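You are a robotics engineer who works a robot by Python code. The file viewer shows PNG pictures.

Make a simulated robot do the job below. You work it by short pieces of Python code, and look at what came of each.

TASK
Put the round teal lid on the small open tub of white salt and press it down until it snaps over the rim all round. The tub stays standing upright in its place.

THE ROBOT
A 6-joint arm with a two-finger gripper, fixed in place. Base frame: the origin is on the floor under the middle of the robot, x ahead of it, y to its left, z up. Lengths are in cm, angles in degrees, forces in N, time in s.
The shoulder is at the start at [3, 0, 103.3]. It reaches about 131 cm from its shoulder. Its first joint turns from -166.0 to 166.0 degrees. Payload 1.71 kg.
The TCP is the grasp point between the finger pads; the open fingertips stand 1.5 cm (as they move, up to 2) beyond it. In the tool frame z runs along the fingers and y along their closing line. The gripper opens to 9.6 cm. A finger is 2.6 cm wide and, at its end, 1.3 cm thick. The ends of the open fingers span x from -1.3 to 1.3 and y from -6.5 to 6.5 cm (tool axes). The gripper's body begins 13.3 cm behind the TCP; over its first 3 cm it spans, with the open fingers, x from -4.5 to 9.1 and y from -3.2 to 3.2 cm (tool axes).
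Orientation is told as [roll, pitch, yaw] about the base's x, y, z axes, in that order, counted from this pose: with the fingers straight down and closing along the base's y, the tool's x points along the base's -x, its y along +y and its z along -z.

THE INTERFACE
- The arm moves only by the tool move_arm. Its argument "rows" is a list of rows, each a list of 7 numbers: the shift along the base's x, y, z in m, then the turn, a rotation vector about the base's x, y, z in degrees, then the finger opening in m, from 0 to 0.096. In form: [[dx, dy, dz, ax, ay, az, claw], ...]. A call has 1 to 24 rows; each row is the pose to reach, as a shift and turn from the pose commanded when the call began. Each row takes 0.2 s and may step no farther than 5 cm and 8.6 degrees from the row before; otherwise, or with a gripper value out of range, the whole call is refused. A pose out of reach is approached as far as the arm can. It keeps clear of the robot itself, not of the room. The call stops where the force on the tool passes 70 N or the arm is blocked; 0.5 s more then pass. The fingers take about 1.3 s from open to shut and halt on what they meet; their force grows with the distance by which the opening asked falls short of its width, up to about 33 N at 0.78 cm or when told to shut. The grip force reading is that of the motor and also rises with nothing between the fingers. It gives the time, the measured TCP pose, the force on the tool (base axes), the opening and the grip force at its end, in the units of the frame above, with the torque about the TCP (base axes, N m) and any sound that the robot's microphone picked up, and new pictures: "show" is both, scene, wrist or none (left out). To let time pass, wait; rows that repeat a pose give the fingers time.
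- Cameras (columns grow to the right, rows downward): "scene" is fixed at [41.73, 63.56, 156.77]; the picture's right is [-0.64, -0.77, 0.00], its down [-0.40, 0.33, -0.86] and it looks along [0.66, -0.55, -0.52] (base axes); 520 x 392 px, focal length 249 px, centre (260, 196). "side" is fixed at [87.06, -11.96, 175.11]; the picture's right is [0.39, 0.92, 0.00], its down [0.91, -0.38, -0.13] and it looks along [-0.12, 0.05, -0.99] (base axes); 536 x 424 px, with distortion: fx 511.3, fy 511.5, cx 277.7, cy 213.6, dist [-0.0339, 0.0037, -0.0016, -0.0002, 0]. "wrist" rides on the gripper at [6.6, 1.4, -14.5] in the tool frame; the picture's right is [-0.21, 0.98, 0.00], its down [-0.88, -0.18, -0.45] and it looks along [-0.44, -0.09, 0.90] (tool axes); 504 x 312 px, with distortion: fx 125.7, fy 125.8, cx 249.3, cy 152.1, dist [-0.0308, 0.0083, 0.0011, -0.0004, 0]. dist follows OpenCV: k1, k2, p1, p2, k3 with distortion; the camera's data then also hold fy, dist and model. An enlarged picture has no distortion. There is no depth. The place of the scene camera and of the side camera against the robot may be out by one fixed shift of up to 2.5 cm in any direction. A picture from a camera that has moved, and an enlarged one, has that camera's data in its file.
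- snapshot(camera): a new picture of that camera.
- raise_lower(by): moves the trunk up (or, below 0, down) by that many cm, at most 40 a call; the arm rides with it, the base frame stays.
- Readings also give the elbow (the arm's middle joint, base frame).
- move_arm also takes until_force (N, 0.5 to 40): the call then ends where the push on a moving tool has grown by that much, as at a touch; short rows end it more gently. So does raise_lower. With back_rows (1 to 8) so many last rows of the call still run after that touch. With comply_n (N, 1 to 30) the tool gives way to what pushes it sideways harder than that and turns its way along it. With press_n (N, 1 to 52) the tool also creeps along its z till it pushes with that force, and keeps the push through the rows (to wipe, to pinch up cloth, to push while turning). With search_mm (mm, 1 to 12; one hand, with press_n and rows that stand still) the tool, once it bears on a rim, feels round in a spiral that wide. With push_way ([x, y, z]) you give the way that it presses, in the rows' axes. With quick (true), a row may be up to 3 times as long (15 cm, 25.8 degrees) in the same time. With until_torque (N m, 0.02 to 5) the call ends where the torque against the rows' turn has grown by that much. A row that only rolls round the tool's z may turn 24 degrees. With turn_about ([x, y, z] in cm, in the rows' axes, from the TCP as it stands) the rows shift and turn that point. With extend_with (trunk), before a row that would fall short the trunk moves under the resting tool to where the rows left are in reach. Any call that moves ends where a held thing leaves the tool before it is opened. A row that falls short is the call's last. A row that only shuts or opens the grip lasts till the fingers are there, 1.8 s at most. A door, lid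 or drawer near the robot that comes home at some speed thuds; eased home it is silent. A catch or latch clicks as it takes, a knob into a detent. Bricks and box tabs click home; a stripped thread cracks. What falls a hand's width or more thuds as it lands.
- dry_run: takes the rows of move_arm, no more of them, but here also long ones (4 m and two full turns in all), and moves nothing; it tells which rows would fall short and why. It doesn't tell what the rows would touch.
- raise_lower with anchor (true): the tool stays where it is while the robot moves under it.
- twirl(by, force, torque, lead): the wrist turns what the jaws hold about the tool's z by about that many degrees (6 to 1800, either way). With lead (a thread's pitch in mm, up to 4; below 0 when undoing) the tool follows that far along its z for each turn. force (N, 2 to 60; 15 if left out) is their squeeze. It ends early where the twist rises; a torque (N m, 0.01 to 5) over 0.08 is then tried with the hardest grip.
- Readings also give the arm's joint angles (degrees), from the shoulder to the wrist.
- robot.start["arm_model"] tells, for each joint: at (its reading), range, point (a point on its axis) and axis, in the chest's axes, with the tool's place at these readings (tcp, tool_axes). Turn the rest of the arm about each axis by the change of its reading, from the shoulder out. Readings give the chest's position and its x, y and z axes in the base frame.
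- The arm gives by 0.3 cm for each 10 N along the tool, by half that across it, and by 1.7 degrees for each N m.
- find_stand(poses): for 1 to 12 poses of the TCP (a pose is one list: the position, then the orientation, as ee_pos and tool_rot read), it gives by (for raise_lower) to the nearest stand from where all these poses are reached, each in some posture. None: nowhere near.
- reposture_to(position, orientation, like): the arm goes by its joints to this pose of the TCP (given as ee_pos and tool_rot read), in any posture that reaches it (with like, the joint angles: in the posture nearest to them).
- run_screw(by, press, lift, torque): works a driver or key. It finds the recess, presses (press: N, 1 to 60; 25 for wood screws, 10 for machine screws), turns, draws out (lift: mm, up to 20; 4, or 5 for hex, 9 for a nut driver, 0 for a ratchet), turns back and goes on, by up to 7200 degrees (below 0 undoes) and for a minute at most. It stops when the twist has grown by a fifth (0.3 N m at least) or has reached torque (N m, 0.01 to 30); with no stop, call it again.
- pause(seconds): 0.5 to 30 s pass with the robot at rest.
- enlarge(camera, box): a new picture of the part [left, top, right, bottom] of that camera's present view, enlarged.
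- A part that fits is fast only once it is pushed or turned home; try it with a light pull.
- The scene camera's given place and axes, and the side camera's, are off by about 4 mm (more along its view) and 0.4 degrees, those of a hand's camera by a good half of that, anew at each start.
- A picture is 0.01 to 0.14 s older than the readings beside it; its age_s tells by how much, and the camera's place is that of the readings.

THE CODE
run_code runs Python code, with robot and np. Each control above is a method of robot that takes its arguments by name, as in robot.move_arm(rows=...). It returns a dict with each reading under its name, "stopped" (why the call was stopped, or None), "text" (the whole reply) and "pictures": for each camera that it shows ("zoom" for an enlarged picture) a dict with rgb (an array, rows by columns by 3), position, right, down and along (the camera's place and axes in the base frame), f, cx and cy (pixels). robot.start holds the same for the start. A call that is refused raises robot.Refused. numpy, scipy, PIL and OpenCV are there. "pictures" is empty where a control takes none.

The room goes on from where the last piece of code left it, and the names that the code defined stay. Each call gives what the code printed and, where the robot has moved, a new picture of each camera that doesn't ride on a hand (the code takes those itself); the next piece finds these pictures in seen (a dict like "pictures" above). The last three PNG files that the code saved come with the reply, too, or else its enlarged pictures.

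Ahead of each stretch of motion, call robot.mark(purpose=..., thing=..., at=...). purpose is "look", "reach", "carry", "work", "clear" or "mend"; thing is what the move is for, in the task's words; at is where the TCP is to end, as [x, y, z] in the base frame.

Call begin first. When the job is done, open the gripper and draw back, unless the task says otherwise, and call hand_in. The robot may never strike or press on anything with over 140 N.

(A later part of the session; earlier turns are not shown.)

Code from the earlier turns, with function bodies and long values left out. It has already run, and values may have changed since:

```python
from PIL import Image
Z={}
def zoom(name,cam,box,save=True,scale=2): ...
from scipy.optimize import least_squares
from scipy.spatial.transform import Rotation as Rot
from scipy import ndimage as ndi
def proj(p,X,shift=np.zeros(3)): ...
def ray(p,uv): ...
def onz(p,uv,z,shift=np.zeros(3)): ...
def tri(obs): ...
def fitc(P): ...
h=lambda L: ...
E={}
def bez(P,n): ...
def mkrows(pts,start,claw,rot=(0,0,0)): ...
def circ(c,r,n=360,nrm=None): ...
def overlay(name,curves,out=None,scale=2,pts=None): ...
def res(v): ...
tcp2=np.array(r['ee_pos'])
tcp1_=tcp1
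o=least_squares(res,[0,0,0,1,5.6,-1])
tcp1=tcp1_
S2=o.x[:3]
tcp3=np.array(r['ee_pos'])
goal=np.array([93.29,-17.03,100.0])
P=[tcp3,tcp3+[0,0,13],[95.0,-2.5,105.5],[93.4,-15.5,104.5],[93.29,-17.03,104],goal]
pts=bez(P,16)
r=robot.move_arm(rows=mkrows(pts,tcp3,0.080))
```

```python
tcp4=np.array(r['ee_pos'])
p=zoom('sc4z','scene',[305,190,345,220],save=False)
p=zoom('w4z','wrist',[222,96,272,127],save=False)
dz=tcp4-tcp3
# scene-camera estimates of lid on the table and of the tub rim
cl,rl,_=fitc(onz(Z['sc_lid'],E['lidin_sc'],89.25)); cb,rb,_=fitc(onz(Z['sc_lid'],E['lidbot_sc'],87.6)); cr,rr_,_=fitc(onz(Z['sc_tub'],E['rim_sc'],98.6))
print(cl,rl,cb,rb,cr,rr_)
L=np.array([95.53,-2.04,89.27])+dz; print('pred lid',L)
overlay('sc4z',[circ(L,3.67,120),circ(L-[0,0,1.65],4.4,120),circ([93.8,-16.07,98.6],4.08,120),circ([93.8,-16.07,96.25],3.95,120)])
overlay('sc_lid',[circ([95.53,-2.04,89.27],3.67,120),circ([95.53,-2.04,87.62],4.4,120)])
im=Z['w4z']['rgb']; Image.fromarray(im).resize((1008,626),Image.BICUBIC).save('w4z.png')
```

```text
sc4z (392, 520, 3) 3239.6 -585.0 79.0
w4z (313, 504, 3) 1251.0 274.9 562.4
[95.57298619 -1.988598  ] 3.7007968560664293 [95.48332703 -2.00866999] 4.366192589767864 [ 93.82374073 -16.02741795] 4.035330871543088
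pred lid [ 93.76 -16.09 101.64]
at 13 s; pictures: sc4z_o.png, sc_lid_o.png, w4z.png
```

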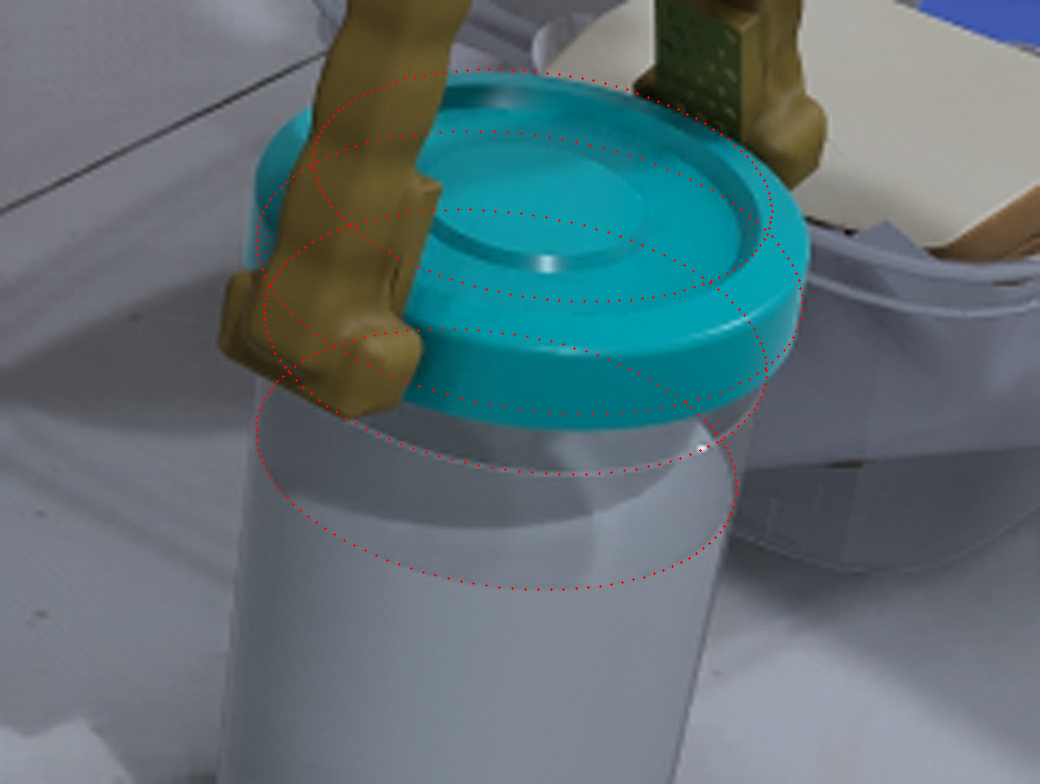

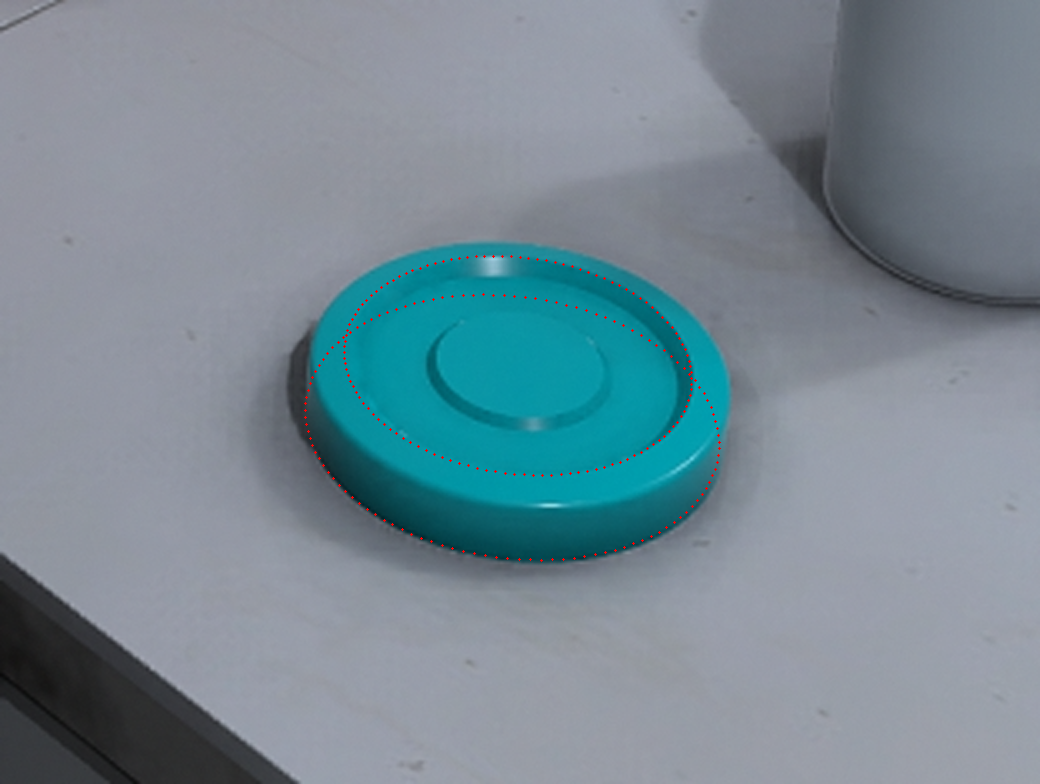

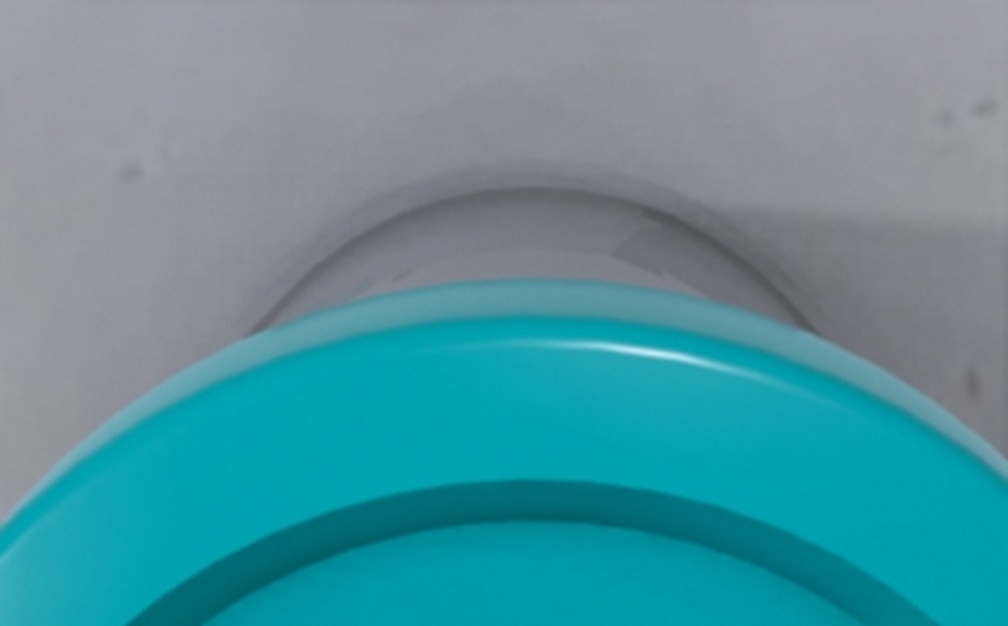

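```python
def edges(p,C,cen,half=6,sign=0,chan=None,minG=1.0):
    """sub-pixel strongest edge along the image normal of a projected curve"""
    img=p['rgb'].astype(float); g=img.mean(2) if chan is None else img@np.array(chan,float)
    g=ndi.gaussian_filter(g,0.8)
    U=proj(p,C); T=np.roll(U,-1,0)-np.roll(U,1,0); N=np.stack([T[:,1],-T[:,0]],1); N/=np.linalg.norm(N,axis=1,keepdims=True)
    c=proj(p,cen)[0]; N*=np.sign(((U-c)*N).sum(1))[:,None]
    s=np.arange(-half,half+.01,.25); out=[];G=[]
    for u,n in zip(U,N):
        Q=u+s[:,None]*n
        if (Q<2).any() or (Q[:,0]>g.shape[1]-3).any() or (Q[:,1]>g.shape[0]-3).any(): out.append([np.nan]*2);G.append(0);continue
        v=ndi.map_coordinates(g,[Q[:,1]-.5,Q[:,0]-.5],order=3); d=np.gradient(v,s); d=np.abs(d) if sign==0 else d*sign
        i=d.argmax()
        out.append(Q[i] if 0<i<len(s)-1 and d[i]>minG else [np.nan]*2); G.append(d[i])
    return np.array(out),np.array(G)
def robust_c(P):
    P=P[np.isfinite(P).all(1)]
    for k in range(4):
        c,r_,s=fitc(P); e=np.abs(np.linalg.norm(P[:,:2]-c,axis=1)-r_); P=P[e<max(2*s,0.01)]
    return c,r_,s,len(P)
def onz_n(p,U,z):
    U=U[np.isfinite(U).all(1)]; return onz(p,U,z)
for n,t,guess in (('w1_lidz',tcp1,[94.83,-3.13,88.0]),('w2',tcp2,[94.78,-3.13,87.93]),('w3',tcp3,[94.78,-3.13,87.93]),('w4',tcp4,np.array([94.78,-3.13,87.93])+tcp4-tcp3)):
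    g=np.array(guess,float)
    for it in range(2):
        U,G=edges(Z[n],circ(g,3.67,180),g,half=3.5 if n!='w1_lidz' else 5,sign=1)
        c,r_,s,k=robust_c(onz_n(Z[n],U,g[2]))
        cp=np.array(Z[n]['position']); g=cp+(np.r_[c,g[2]]-cp)*3.67/r_
    print(n,g.round(3),(g-t).round(3),round(s,3),k)
Lw=g
# tub base arc in the hand camera
B=h([(252,333),(290,288),(340,247),(400,213),(460,194),(530,187),(600,193),(660,212),(720,243),(770,283),(815,331)])
zt=87.95-1.65
print('base',fitc(onz(Z['w4z'],B,zt)))
for R_ in (3.6,3.65,3.72):
    P=onz(Z['w4z'],B,zt)[:,:2]
    o=least_squares(lambda c:np.linalg.norm(P-c,axis=1)-R_,[93,-17]); print(R_,o.x.round(3),np.std(o.fun).round(3),'tub-lid',(o.x-Lw[:2]).round(3))
B1=h([(735,48),(780,53),(830,77),(870,113),(898,155),(909,197),(903,237)])
print('base w1',fitc(onz(Z['w1_tub'],B1,zt)))
# scene: lid centre on its ray
g=L+[0,0.2,-0.15]
for it in range(3):
    U,G=edges(Z['sc4z'],circ(g,3.67,180),g,half=4,sign=1)
    ok=np.isfinite(U).all(1); U=U[ok]; U=U[U[:,0]>230]
    P=onz(Z['sc4z'],U,g[2])[:,:2]
    o=least_squares(lambda c:np.linalg.norm(P-c,axis=1)-3.67,g[:2],loss='soft_l1',f_scale=.02); g[:2]=o.x
print('scene',g, np.median(np.abs(o.fun)))
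for z in (101.3,101.4,101.5,101.64,101.8): print(z,(onz(Z['sc4z'],proj(Z['sc4z'],g),z)[0,:2]-[93.8,-16.05]).round(3))
gs=g.copy()
overlay('sc4z',[circ(g,3.67,120),circ(g-[0,0,1.65],4.4,120),circ(g-[0,0,.15],4.47,120),circ([93.8,-16.05,98.6],4.08,120)])
# side camera: finger outlines
print('side4',onz(Z['side4'],h([(895,177),(993,310),(985,395)]),100.5)-[93.8,-16.07,0])
print('side3',onz(Z['side3'],h([(262,435),(266,500),(330,592)]),88.2)-[95.53,-2.04,0])
```

```text
w1_lidz [94.817 -3.109 88.145] [ 0.587  0.301 -5.005] 0.004 142
w2 [94.782 -3.141 88.002] [-0.068 -0.351  0.002] 0.003 141
w3 [94.887 -3.131 88.104] [-0.133 -0.131  0.554] 0.005 126
w4 [ 93.179 -17.164 100.335] [-0.071 -0.114  0.415] 0.001 105
base (array([ 93.22341464, -17.24165756]), np.float64(3.846897505849211), np.float64(0.007569069639589192))
3.6 [ 92.941 -17.184] 0.042 tub-lid [-0.238 -0.02 ]
3.65 [ 92.999 -17.196] 0.034 tub-lid [-0.18  -0.032]
3.72 [ 93.079 -17.212] 0.022 tub-lid [-0.1   -0.049]
base w1 (array([ 93.28920483, -17.61021506]), np.float64(3.9726469111300498), np.float64(0.01902219038748188))
scene [ 93.74392494 -15.79649251 101.49      ] 0.009136111393810431
101.3 [ 0.125 -0.03 ]
101.4 [0.03  0.114]
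101.5 [-0.064  0.257]
101.64 [-0.195  0.458]
101.8 [-0.346  0.688]
side4 [[ -1.44424265   6.03771696 100.5       ]
 [  0.72391639   6.56752557 100.5       ]
 [  1.72702315   6.01434173 100.5       ]]
side3 [[-1.31716499 -6.2367484  88.2       ]
 [-0.37591642 -6.57606969 88.2       ]
 [ 1.30483396 -6.21563842 88.2       ]]
at 13 s; pictures: sc4z_o.png
```

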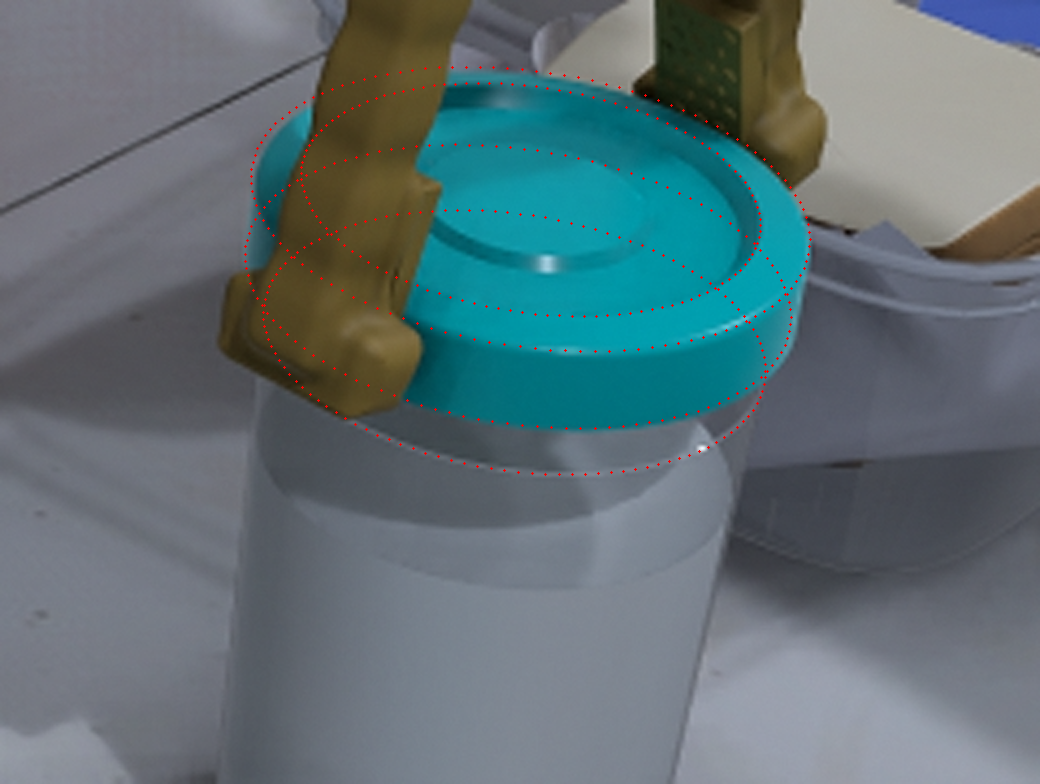

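```python
robot.mark(purpose='carry',thing='round teal lid',at=[93.18,-17.1,97.6])
d=[[-0.04,-0.03,-0.4],[-0.07,-0.05,-0.8]]+[[-0.07,-0.05,-z] for z in np.arange(1.1,3.0,0.25)]
r=robot.move_arm(rows=mkrows(d,np.zeros(3),0.080),until_force=4)
print(r['text'])
zoom('w5','wrist',[175,85,325,205])
zoom('sc5','scene',[305,190,345,220])
```

```text
time: 15.1
ee_pos: [92.99, -17.14, 97.73]
tool_rot: [0.0, 0.1, 0.0]
ft_force: [1.1, -0.3, 0.1]
wrist_torque: [-0.09, -0.03, 0.01]
grip_width: 9.15
grasp_force: 30.4
joint angles: [11.0, 46.0, 0.0, 107.3, 0.2, 89.3, -11.0]
elbow: [38.09, -6.84, 138.11]
joints allow a turn about the tool's z of: [180.0, -160.0]
trunk travel left (down, up): [-20.0, 19.0]
chest position: [1.7, 0.09, 103.33]
chest axes: [[0.9999, 0.0, -0.0158], [0.0, 1.0, 0.0], [0.0158, 0.0, 0.9999]]
stopped in row 10: the force on the tool changed by as much as was asked; the commanded pose now lies on the row's line, as far along as the tool got
w5 (313, 504, 3) 322.0 249.8 175.3
sc5 (392, 520, 3) 3239.6 -585.0 79.0
at 15 s; pictures: scene, side, w5.png, sc5.png
```

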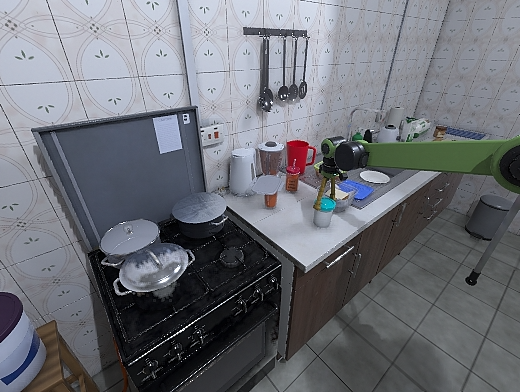

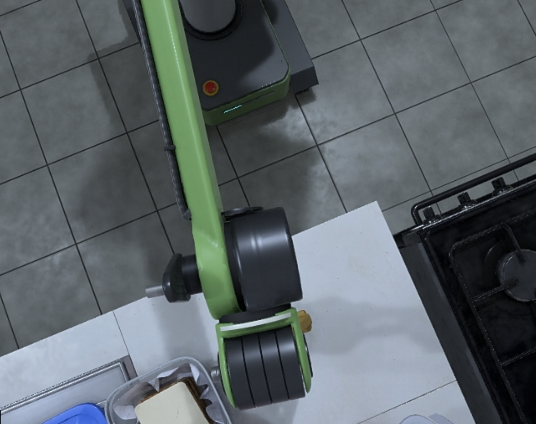

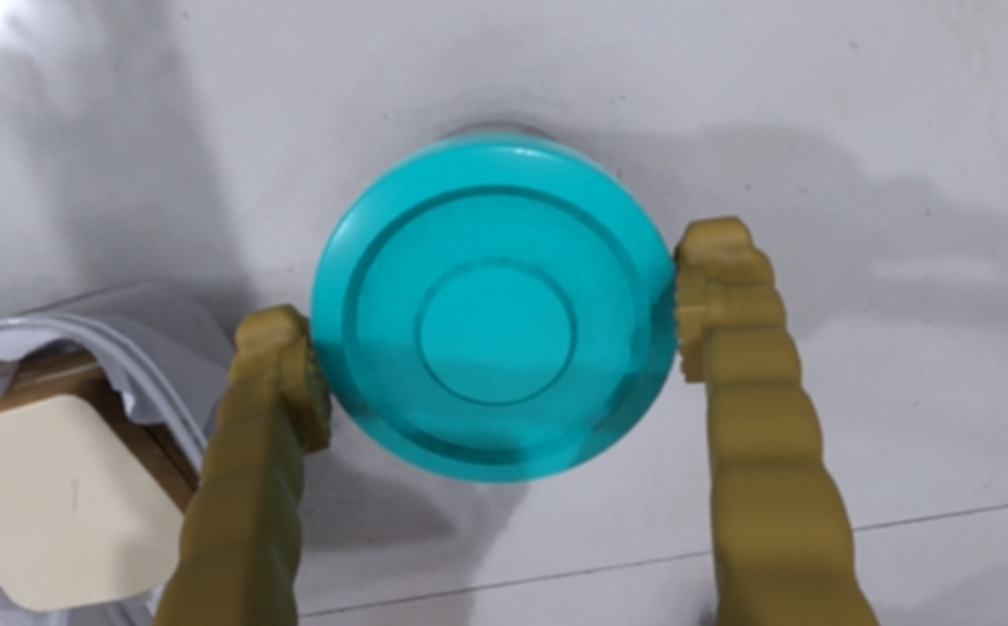

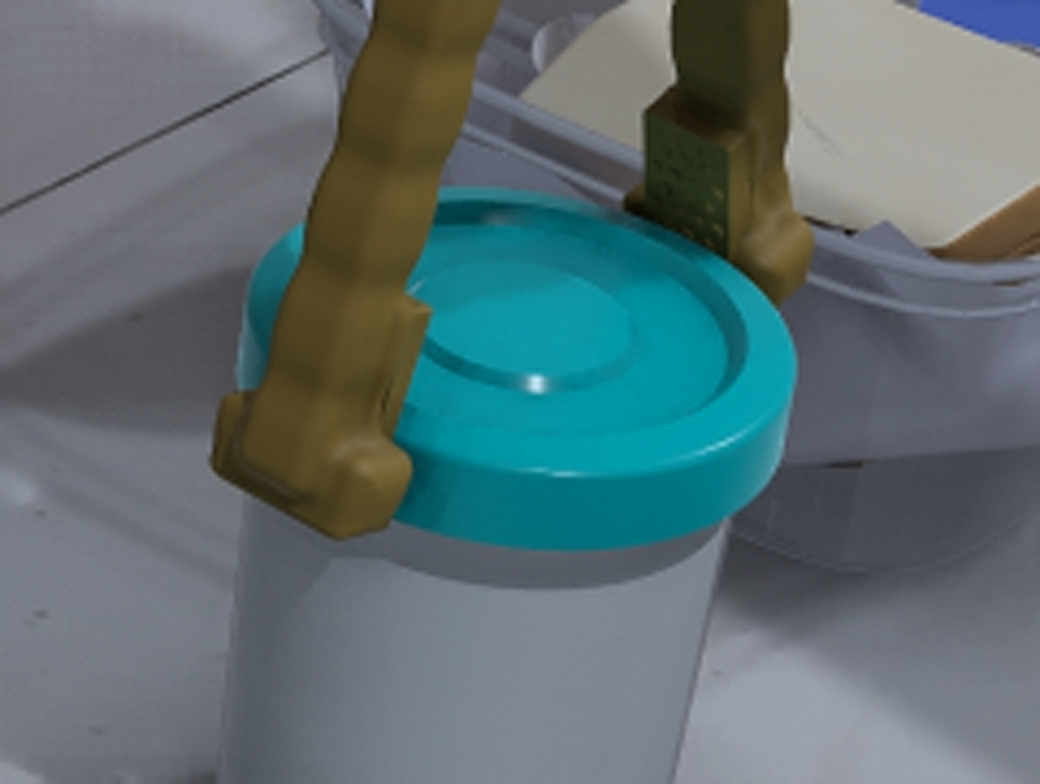

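```python
tcp5=np.array(r['ee_pos'])
robot.mark(purpose='work',thing='round teal lid',at=[93.0,-17.14,97.3])
r=robot.move_arm(rows=[[0,0,0,0,0,0,0.080]]*8,press_n=32)
print(r['text'])
zoom('w6','wrist',[175,85,325,205])
zoom('sc6','scene',[305,190,345,220])
```

```text
time: 16.8
ee_pos: [93.05, -16.98, 97.52]
tool_rot: [0.0, -0.1, 0.0]
ft_force: [1.9, -0.6, 30.0]
mean force: [1.64, -0.91, 26.19]
wrist_torque: [-0.07, -0.01, -0.02]
grip_width: 9.15
grasp_force: 30.7
joint angles: [11.0, 46.2, 0.0, 107.4, 0.2, 89.2, -10.9]
elbow: [38.3, -6.9, 138.05]
joints allow a turn about the tool's z of: [180.0, -160.0]
trunk travel left (down, up): [-20.0, 19.0]
chest position: [1.55, 0.07, 103.33]
chest axes: [[0.9999, 0.0, -0.0141], [0.0, 1.0, -0.0003], [0.0141, 0.0003, 0.9999]]
heard: snap
w6 (313, 504, 3) 322.0 249.8 175.3
sc6 (392, 520, 3) 3239.6 -585.0 79.0
at 17 s; pictures: scene, side, w6.png, sc6.png
```

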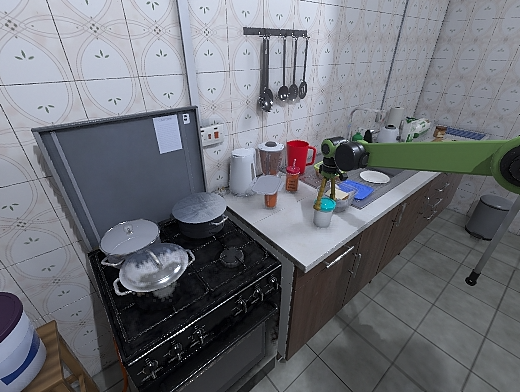

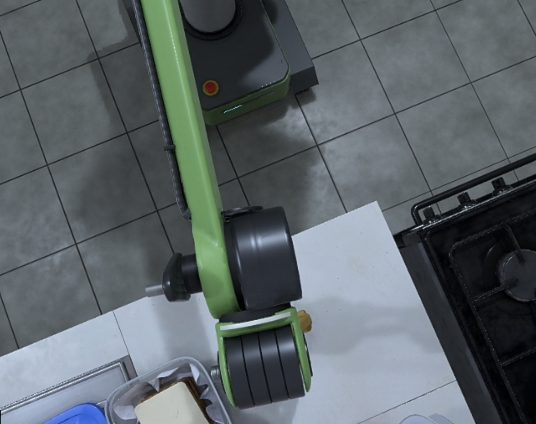

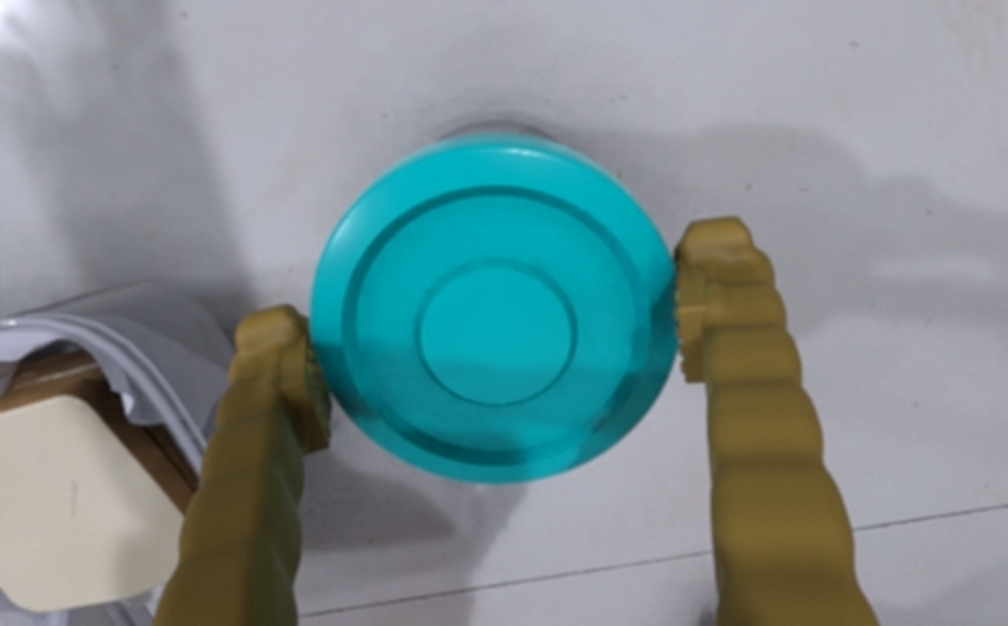

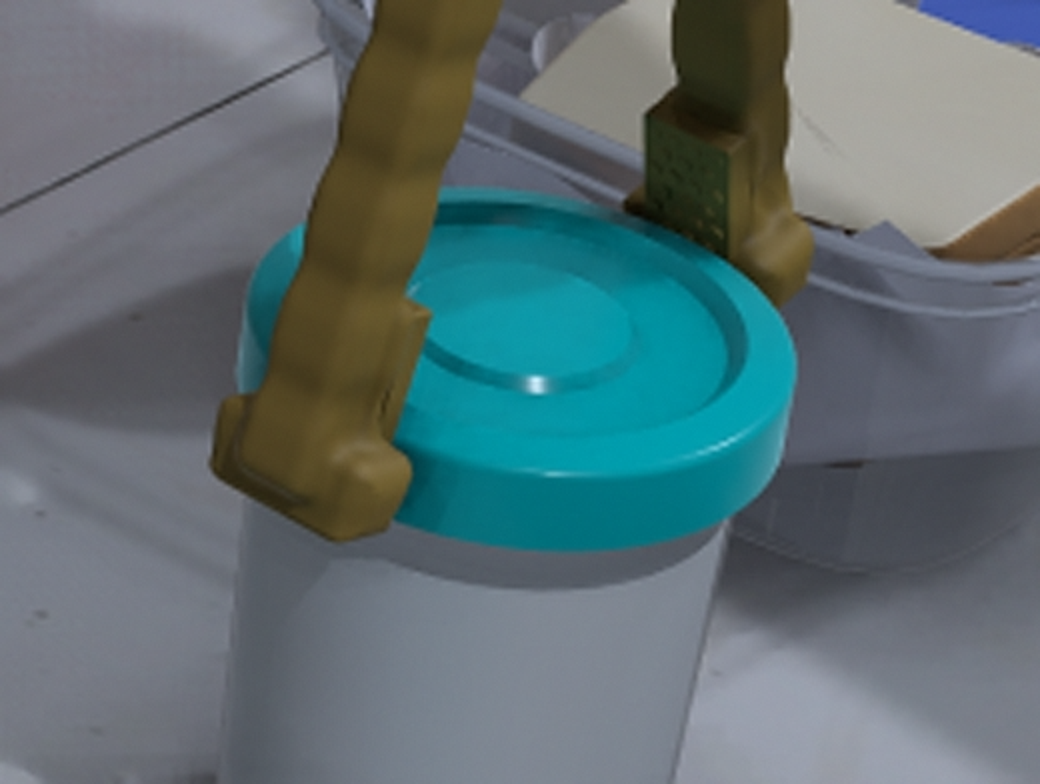

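```python
tcp6=np.array(r['ee_pos'])
def fit_lid(name,g,umin=None,radii=((3.67,0,1),),half=4):
    p=Z[name]; v=np.r_[g,0,0]
    for it in range(3):
        UU=[]
        for R_,dz_,sg in radii:
            U,G=edges(p,circ(v[:3]+[0,0,dz_],R_,240,v[3:]),v[:3],half=half,sign=sg,chan=(0,.5,.5))
            U=U[np.isfinite(U).all(1)]
            if umin: U=U[U[:,0]>umin]
            UU.append(U)
        def f(v):
            n=Rot.from_rotvec(np.radians([v[3],v[4],0])).apply([0,0,1]); out=[]
            for (R_,dz_,sg),U in zip(radii,UU):
                c=v[:3]+n*dz_; d=ray(p,U); o_=np.array(p['position']); t=((c-o_)@n)/(d@n)
                out+=list(np.linalg.norm(o_+d*t[:,None]-c,axis=1)-R_)
            return out
        o=least_squares(f,v,loss='soft_l1',f_scale=.01); v=o.x
    return v,np.median(np.abs(o.fun))
for n,t in (('w2',None),('w3',tcp3),('w4',tcp4),('w5',tcp5),('w6',tcp6)):
    g=np.array([94.78,-3.14,88.0]) if t is None else t+[-0.1,-0.12,0.45]
    v,e=fit_lid(n,g,half=3); print(n,v.round(2),round(e,4))
for n in ('sc5','sc6'):
    g=np.array([93.8,-16.0,99.25])
    for it in range(3):
        U,G=edges(Z[n],circ(g,3.67,180),g,half=4,sign=1); U=U[np.isfinite(U).all(1)]; U=U[U[:,0]>230]
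        P=onz(Z[n],U,g[2])[:,:2]
        o=least_squares(lambda c:np.linalg.norm(P-c,axis=1)-3.67,g[:2],loss='soft_l1',f_scale=.02); g[:2]=o.x
    print(n,g.round(3))
overlay('sc6',[circ(g,3.67,120),circ(g-[0,0,1.65],4.4,120),circ([93.8,-16.05,98.6],4.08,120)])
zoom('sc6t','scene',[298,194,350,233])
```

```text
w2 [94.79 -3.14 88.   -0.12  0.1 ] 0.0008
w3 [ 9.489e+01 -3.140e+00  8.808e+01 -1.000e-02 -2.300e-01] 0.0014
w4 [ 93.18 -17.16 100.36   0.29   0.24] 0.0008
w5 [ 9.307e+01 -1.715e+01  9.820e+01  6.000e-02  2.100e-01] 0.0011
w6 [ 9.308e+01 -1.722e+01  9.823e+01 -0.000e+00  3.000e-02] 0.0013
sc5 [ 93.596 -15.816  99.25 ]
sc6 [ 93.583 -15.8    99.25 ]
sc6t (392, 520, 3) 2492.0 -380.0 21.0
at 17 s; pictures: sc6_o.png, sc6t.png
```

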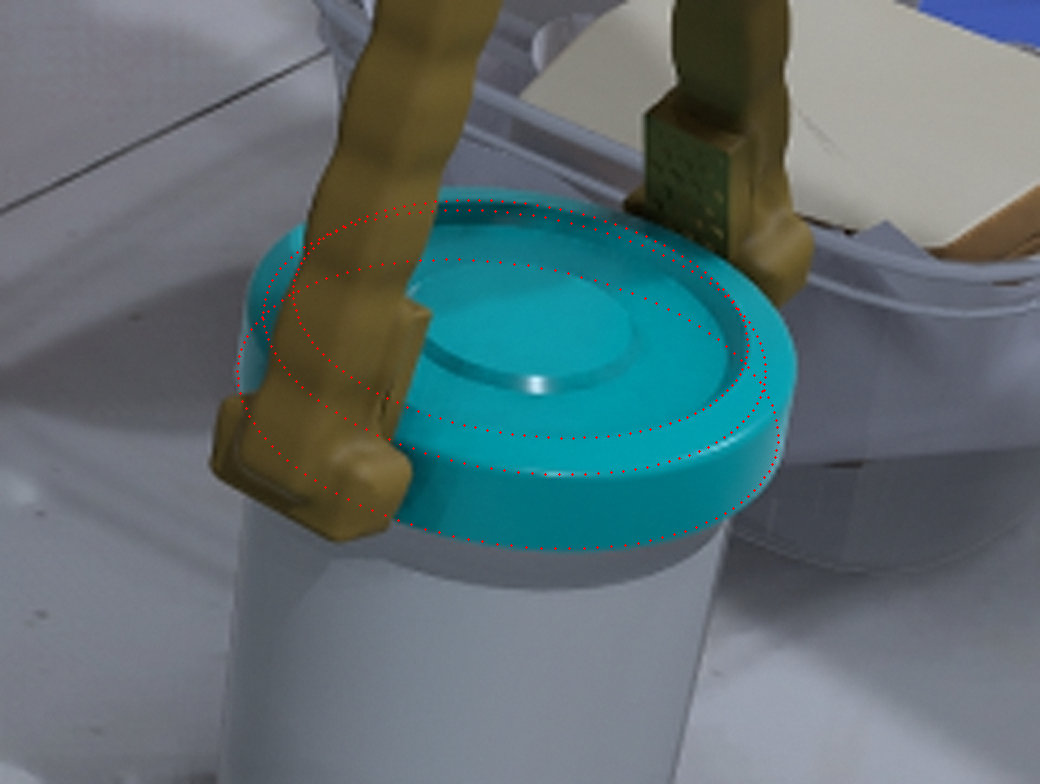

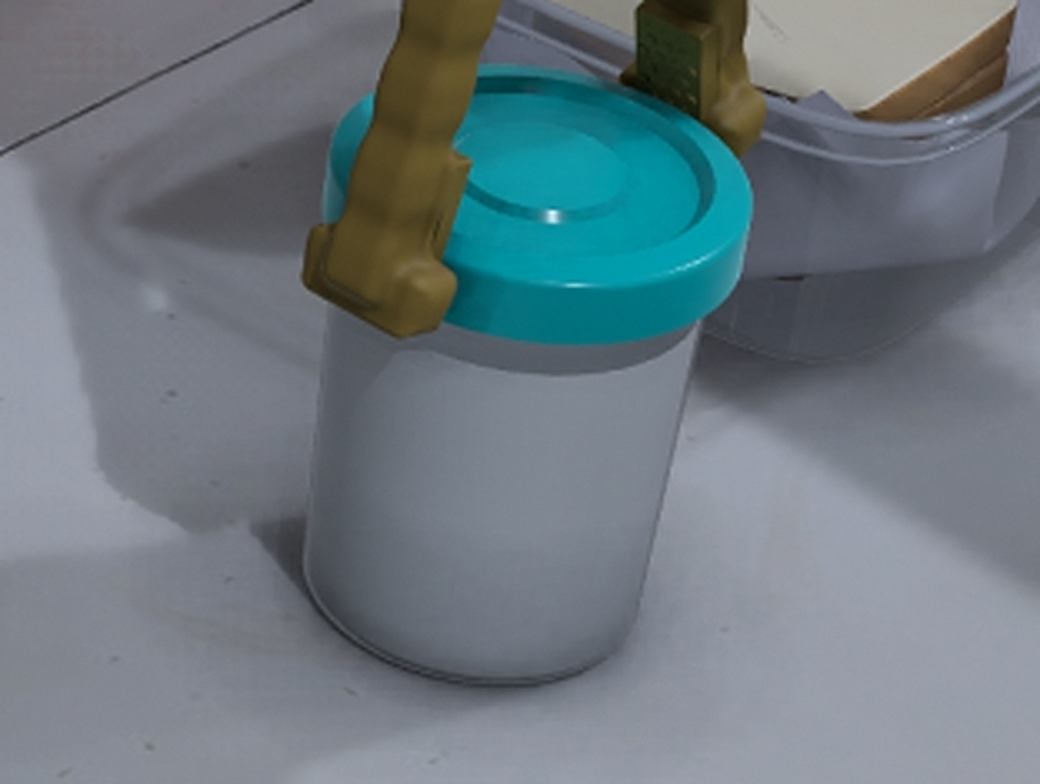

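```python
robot.mark(purpose='work',thing='round teal lid',at=[93.05,-17.1,97.8])
r=robot.move_arm(rows=mkrows([[0,0,0.4],[0,0,0.8],[0,0,1.05],[0,0,1.05],[0,0,1.05]],np.zeros(3),0.080))
print(r['text'])
zoom('sc7t','scene',[298,194,350,233])
```

```text
time: 17.9
ee_pos: [93.18, -17.26, 97.56]
tool_rot: [0.0, 0.0, -0.1]
ft_force: [3.1, -1.1, 6.3]
mean force: [1.6, -0.32, 6.56]
wrist_torque: [-0.07, -0.01, -0.06]
grip_width: 9.15
grasp_force: 30.3
joint angles: [11.0, 46.1, 0.0, 107.2, 0.2, 89.2, -10.9]
elbow: [38.24, -7.05, 137.72]
joints allow a turn about the tool's z of: [180.0, -160.0]
trunk travel left (down, up): [-20.0, 19.0]
chest position: [1.61, 0.0, 103.16]
chest axes: [[0.9999, 0.0, -0.0157], [0.0, 1.0, 0.0], [0.0157, 0.0, 0.9999]]
sc7t (392, 520, 3) 2492.0 -380.0 21.0
at 18 s; pictures: scene, side, sc7t.png
```

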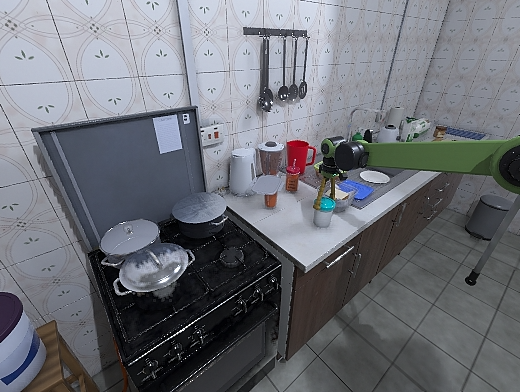

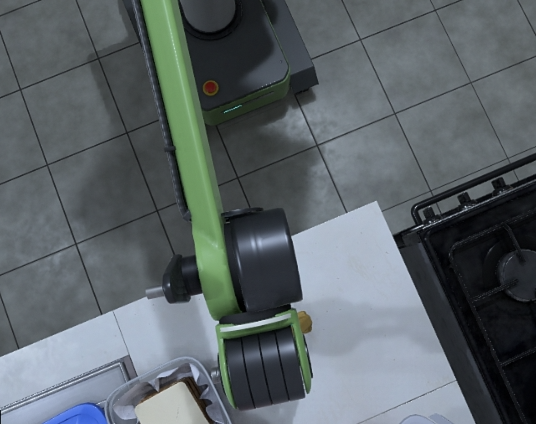

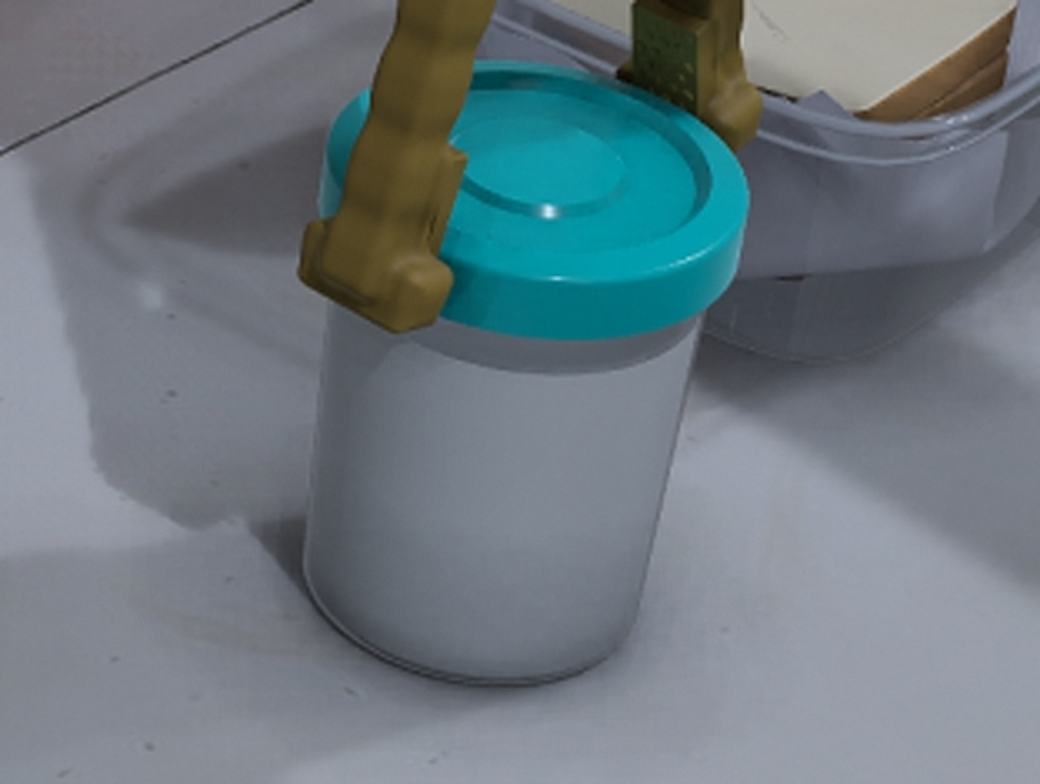

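```python
zoom('sc7','scene',[305,190,345,220],save=False)
zoom('w7','wrist',[175,85,325,205],save=False)
def scfit(n,z=99.05):
    g=np.array([93.8,-16.08,z])
    for it in range(4):
        U,G=edges(Z[n],circ(g,3.67,180),g,half=4,sign=1); U=U[np.isfinite(U).all(1)]; U=U[U[:,0]>230]
        P=onz(Z[n],U,g[2])[:,:2]
        o=least_squares(lambda c:np.linalg.norm(P-c,axis=1)-3.67,g[:2],loss='soft_l1',f_scale=.02); g[:2]=o.x
    return g
for n in ('sc5','sc6','sc7'): print(n,scfit(n).round(3))
print(fit_lid('w7',np.array(r['ee_pos'])+[-0.1,-0.12,0.5],half=3))
def diff(a,b):
    A=Z[a]['rgb'].astype(float);B=Z[b]['rgb'].astype(float)
    return np.clip(128+4*(B-A),0,255).astype(np.uint8)
Image.fromarray(diff('sc6t','sc7t')).resize((1040,784)).save('d1.png')
Image.fromarray(diff('sc5','sc6')).resize((1040,784)).save('d2.png')
Image.fromarray(diff('w6','w7')).resize((1008,626)).save('d3.png')
```

```text
sc7 (392, 520, 3) 3239.6 -585.0 79.0
w7 (313, 504, 3) 322.0 249.8 175.3
sc5 [ 93.765 -16.103  99.05 ]
sc6 [ 93.753 -16.088  99.05 ]
sc7 [ 93.922 -16.189  99.05 ]
(array([ 9.30363282e+01, -1.71352748e+01,  9.81715298e+01, -5.98371515e-02,
        2.26058842e-01]), np.float64(0.0006547184321639143))
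at 18 s; pictures: d1.png, d2.png, d3.png
```

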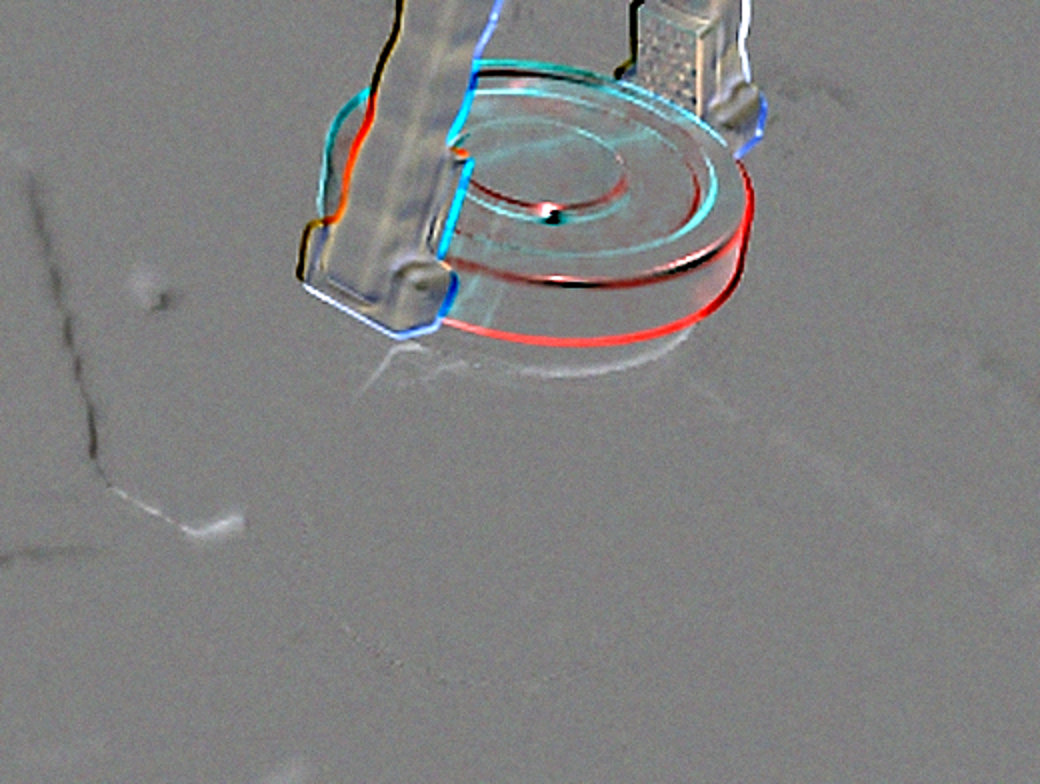

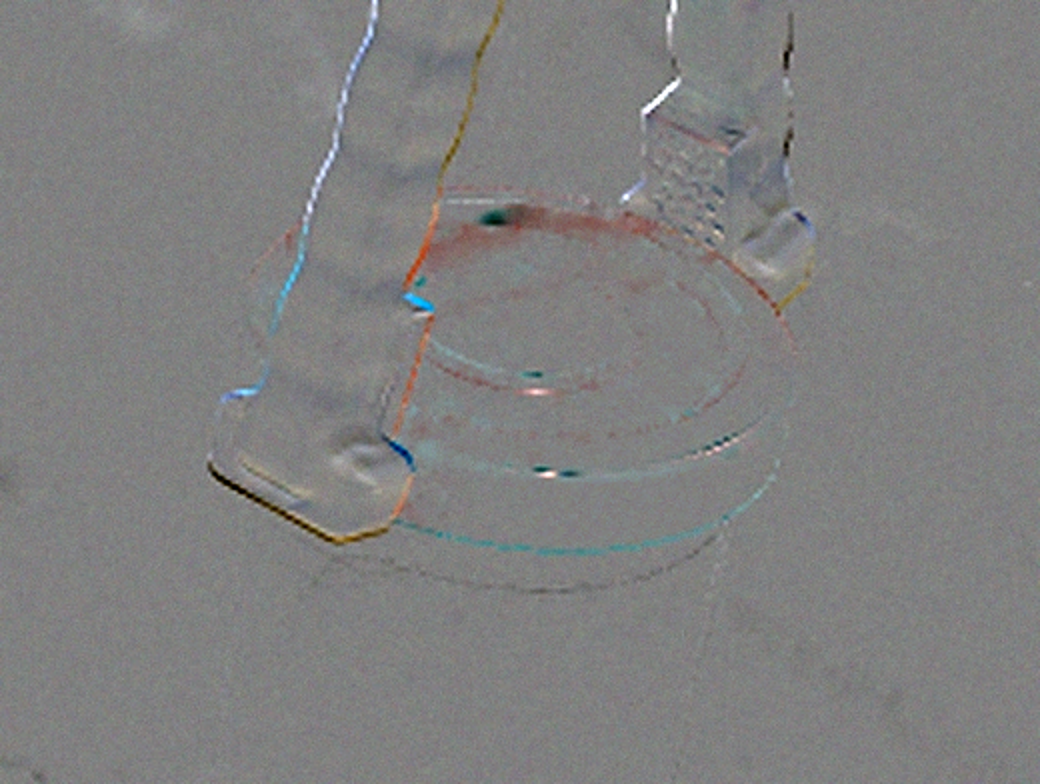

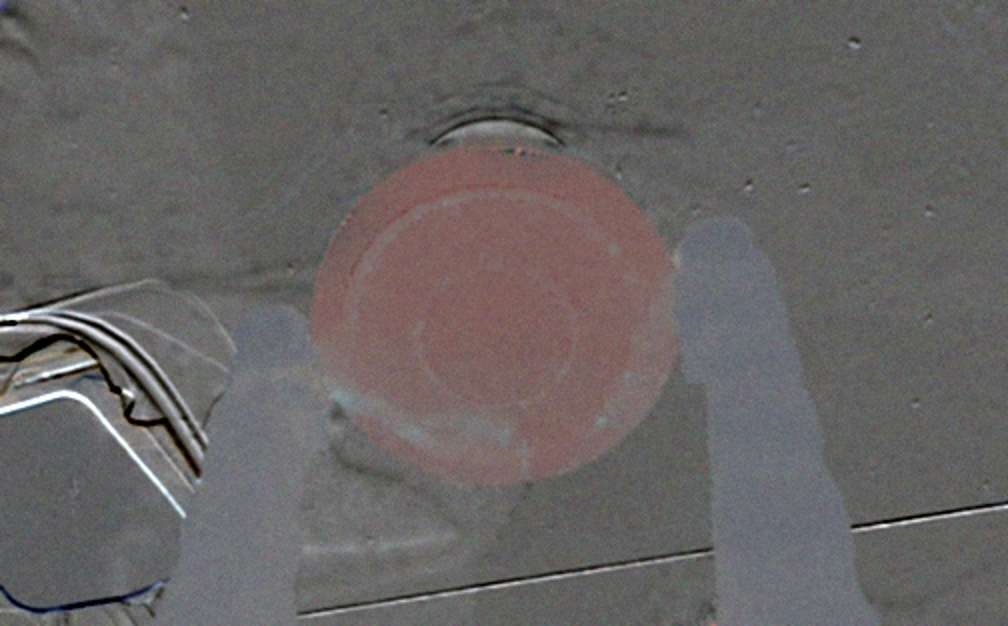

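```python
robot.mark(purpose='work',thing='round teal lid',at=[93.1,-17.15,97.9])
r=robot.move_arm(rows=mkrows([[0,0,0.25],[0,0,0.5],[0,0,0.5],[0,0,0.5],[0,0,0.5],[0,0,0.5]],np.zeros(3),0.080))
print(r['text'])
zoom('sc8t','scene',[298,194,350,233])
zoom('sc8','scene',[305,190,345,220],save=False)
print(scfit('sc8'))
Image.fromarray(diff('sc7t','sc8t')).resize((1040,784)).save('d1.png')
```

```text
time: 19.2
ee_pos: [93.23, -17.19, 97.69]
tool_rot: [0.1, 0.1, 0.0]
ft_force: [0.1, -0.7, -4.5]
mean force: [0.04, -0.13, -4.34]
wrist_torque: [-0.03, 0.02, -0.02]
grip_width: 9.15
grasp_force: 30.4
joint angles: [11.0, 46.0, 0.0, 107.1, 0.2, 89.3, -11.0]
elbow: [38.14, -6.78, 138.07]
joints allow a turn about the tool's z of: [180.0, -160.0]
trunk travel left (down, up): [-20.0, 19.0]
chest position: [1.66, -0.01, 103.16]
chest axes: [[0.9999, 0.0, -0.0162], [0.0, 1.0, 0.0001], [0.0162, -0.0001, 0.9999]]
sc8t (392, 520, 3) 2492.0 -380.0 21.0
sc8 (392, 520, 3) 3239.6 -585.0 79.0
[ 93.98102306 -16.36258827  99.05      ]
at 19 s; pictures: scene, side, sc8t.png, d1.png
```

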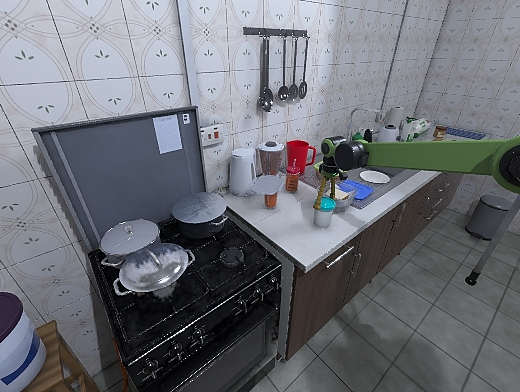

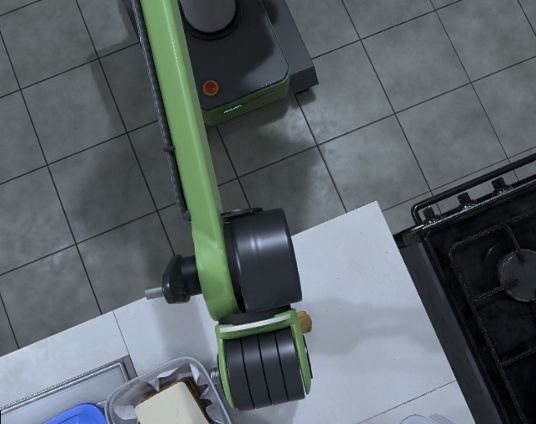

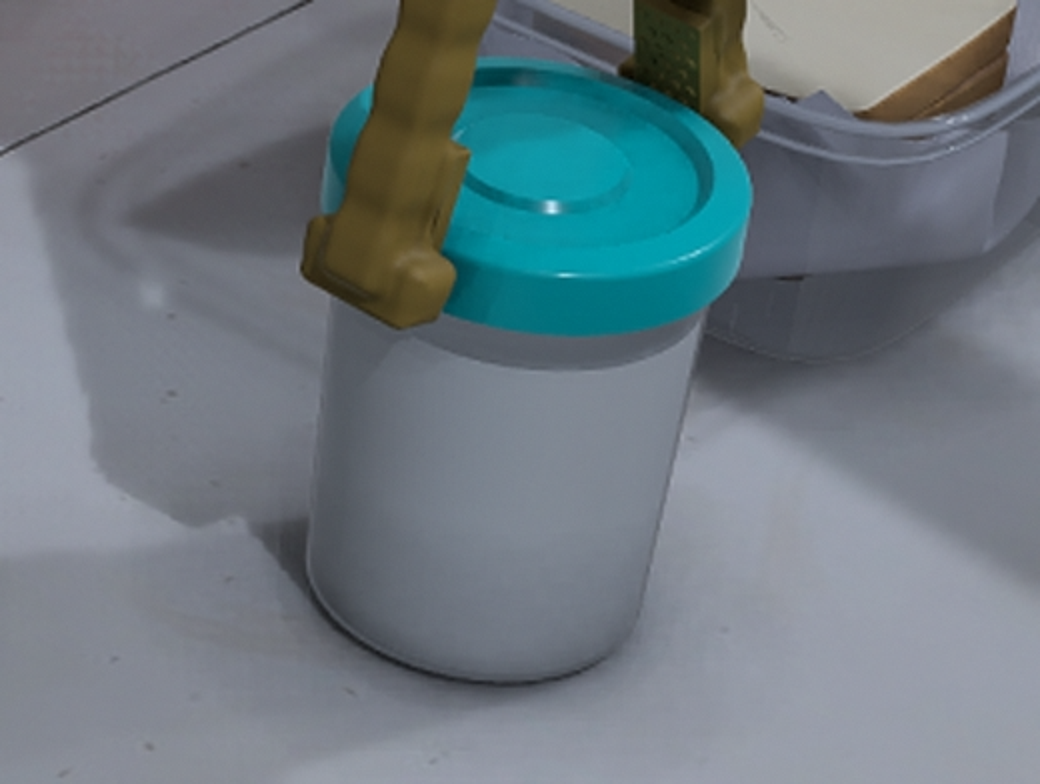

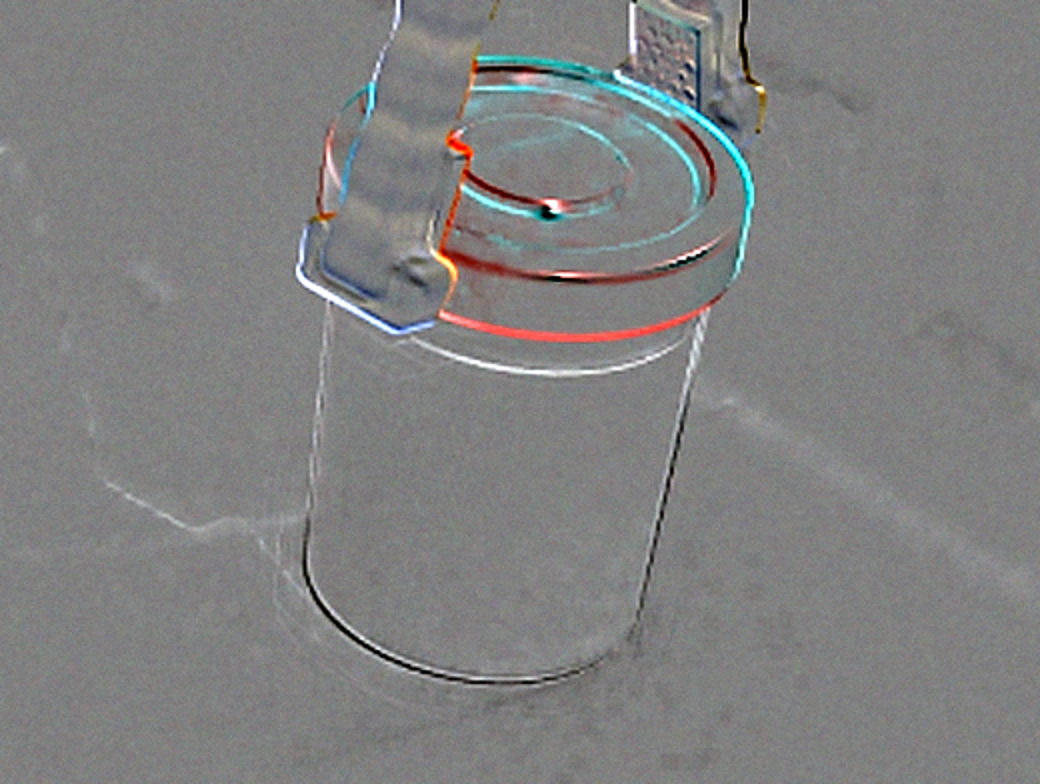

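```python
t=np.array(r['ee_pos'])
end=t+[-14,0,12]
robot.mark(purpose='clear',thing='round teal lid',at=end.round(1).tolist())
r=robot.move_arm(rows=[[0,0,-0.0015,0,0,0,0.080],[0,0,-0.0025,0,0,0,0.080],[0,0,-0.0025,0,0,0,0.096]])
print(r['text'])
if r['grip_width']>9.5:
    pts=bez([[0,0,0],[0,0,9],[-2,0,12],[-14,0,12.2]],10)
    r=robot.move_arm(rows=mkrows(pts,np.zeros(3),0.096))
    print(r['text'])
zoom('sc9t','scene',[298,194,350,233])
zoom('side9','side',[225,300,315,371])
zoom('w9','wrist',[190,120,310,200])
```

```text
time: 20.1
ee_pos: [93.18, -17.09, 97.71]
tool_rot: [0.1, 0.1, 0.0]
ft_force: [0.4, -0.6, 0.1]
wrist_torque: [-0.02, 0.0, 0.05]
grip_width: 9.58
grasp_force: 0.0
joint angles: [11.0, 46.0, 0.0, 107.2, 0.2, 89.3, -10.9]
elbow: [38.34, -6.89, 138.2]
joints allow a turn about the tool's z of: [180.0, -160.0]
trunk travel left (down, up): [-20.0, 19.0]
chest position: [1.63, -0.01, 103.17]
chest axes: [[0.9999, 0.0, -0.0159], [0.0, 1.0, 0.0], [0.0159, 0.0, 0.9999]]
time: 22.6
ee_pos: [79.28, -17.03, 109.93]
tool_rot: [0.1, 0.0, 0.0]
ft_force: [1.0, 0.7, 1.6]
wrist_torque: [-0.02, 0.0, 0.01]
grip_width: 9.58
grasp_force: 0.0
joint angles: [13.0, 25.6, 0.0, 105.0, 0.3, 89.3, -13.0]
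elbow: [23.82, -4.97, 148.26]
joints allow a turn about the tool's z of: [180.0, -160.0]
trunk travel left (down, up): [-20.0, 19.0]
chest position: [1.63, 0.0, 103.16]
chest axes: [[0.9999, 0.0, -0.0159], [0.0, 1.0, 0.0], [0.0159, 0.0, 0.9999]]
sc9t (392, 520, 3) 2492.0 -380.0 21.0
side9 (421, 536, 3) 3006.5 313.3 -509.1
w9 (313, 504, 3) 486.9 248.9 125.5
at 23 s; pictures: scene, side, sc9t.png, side9.png, w9.png
```

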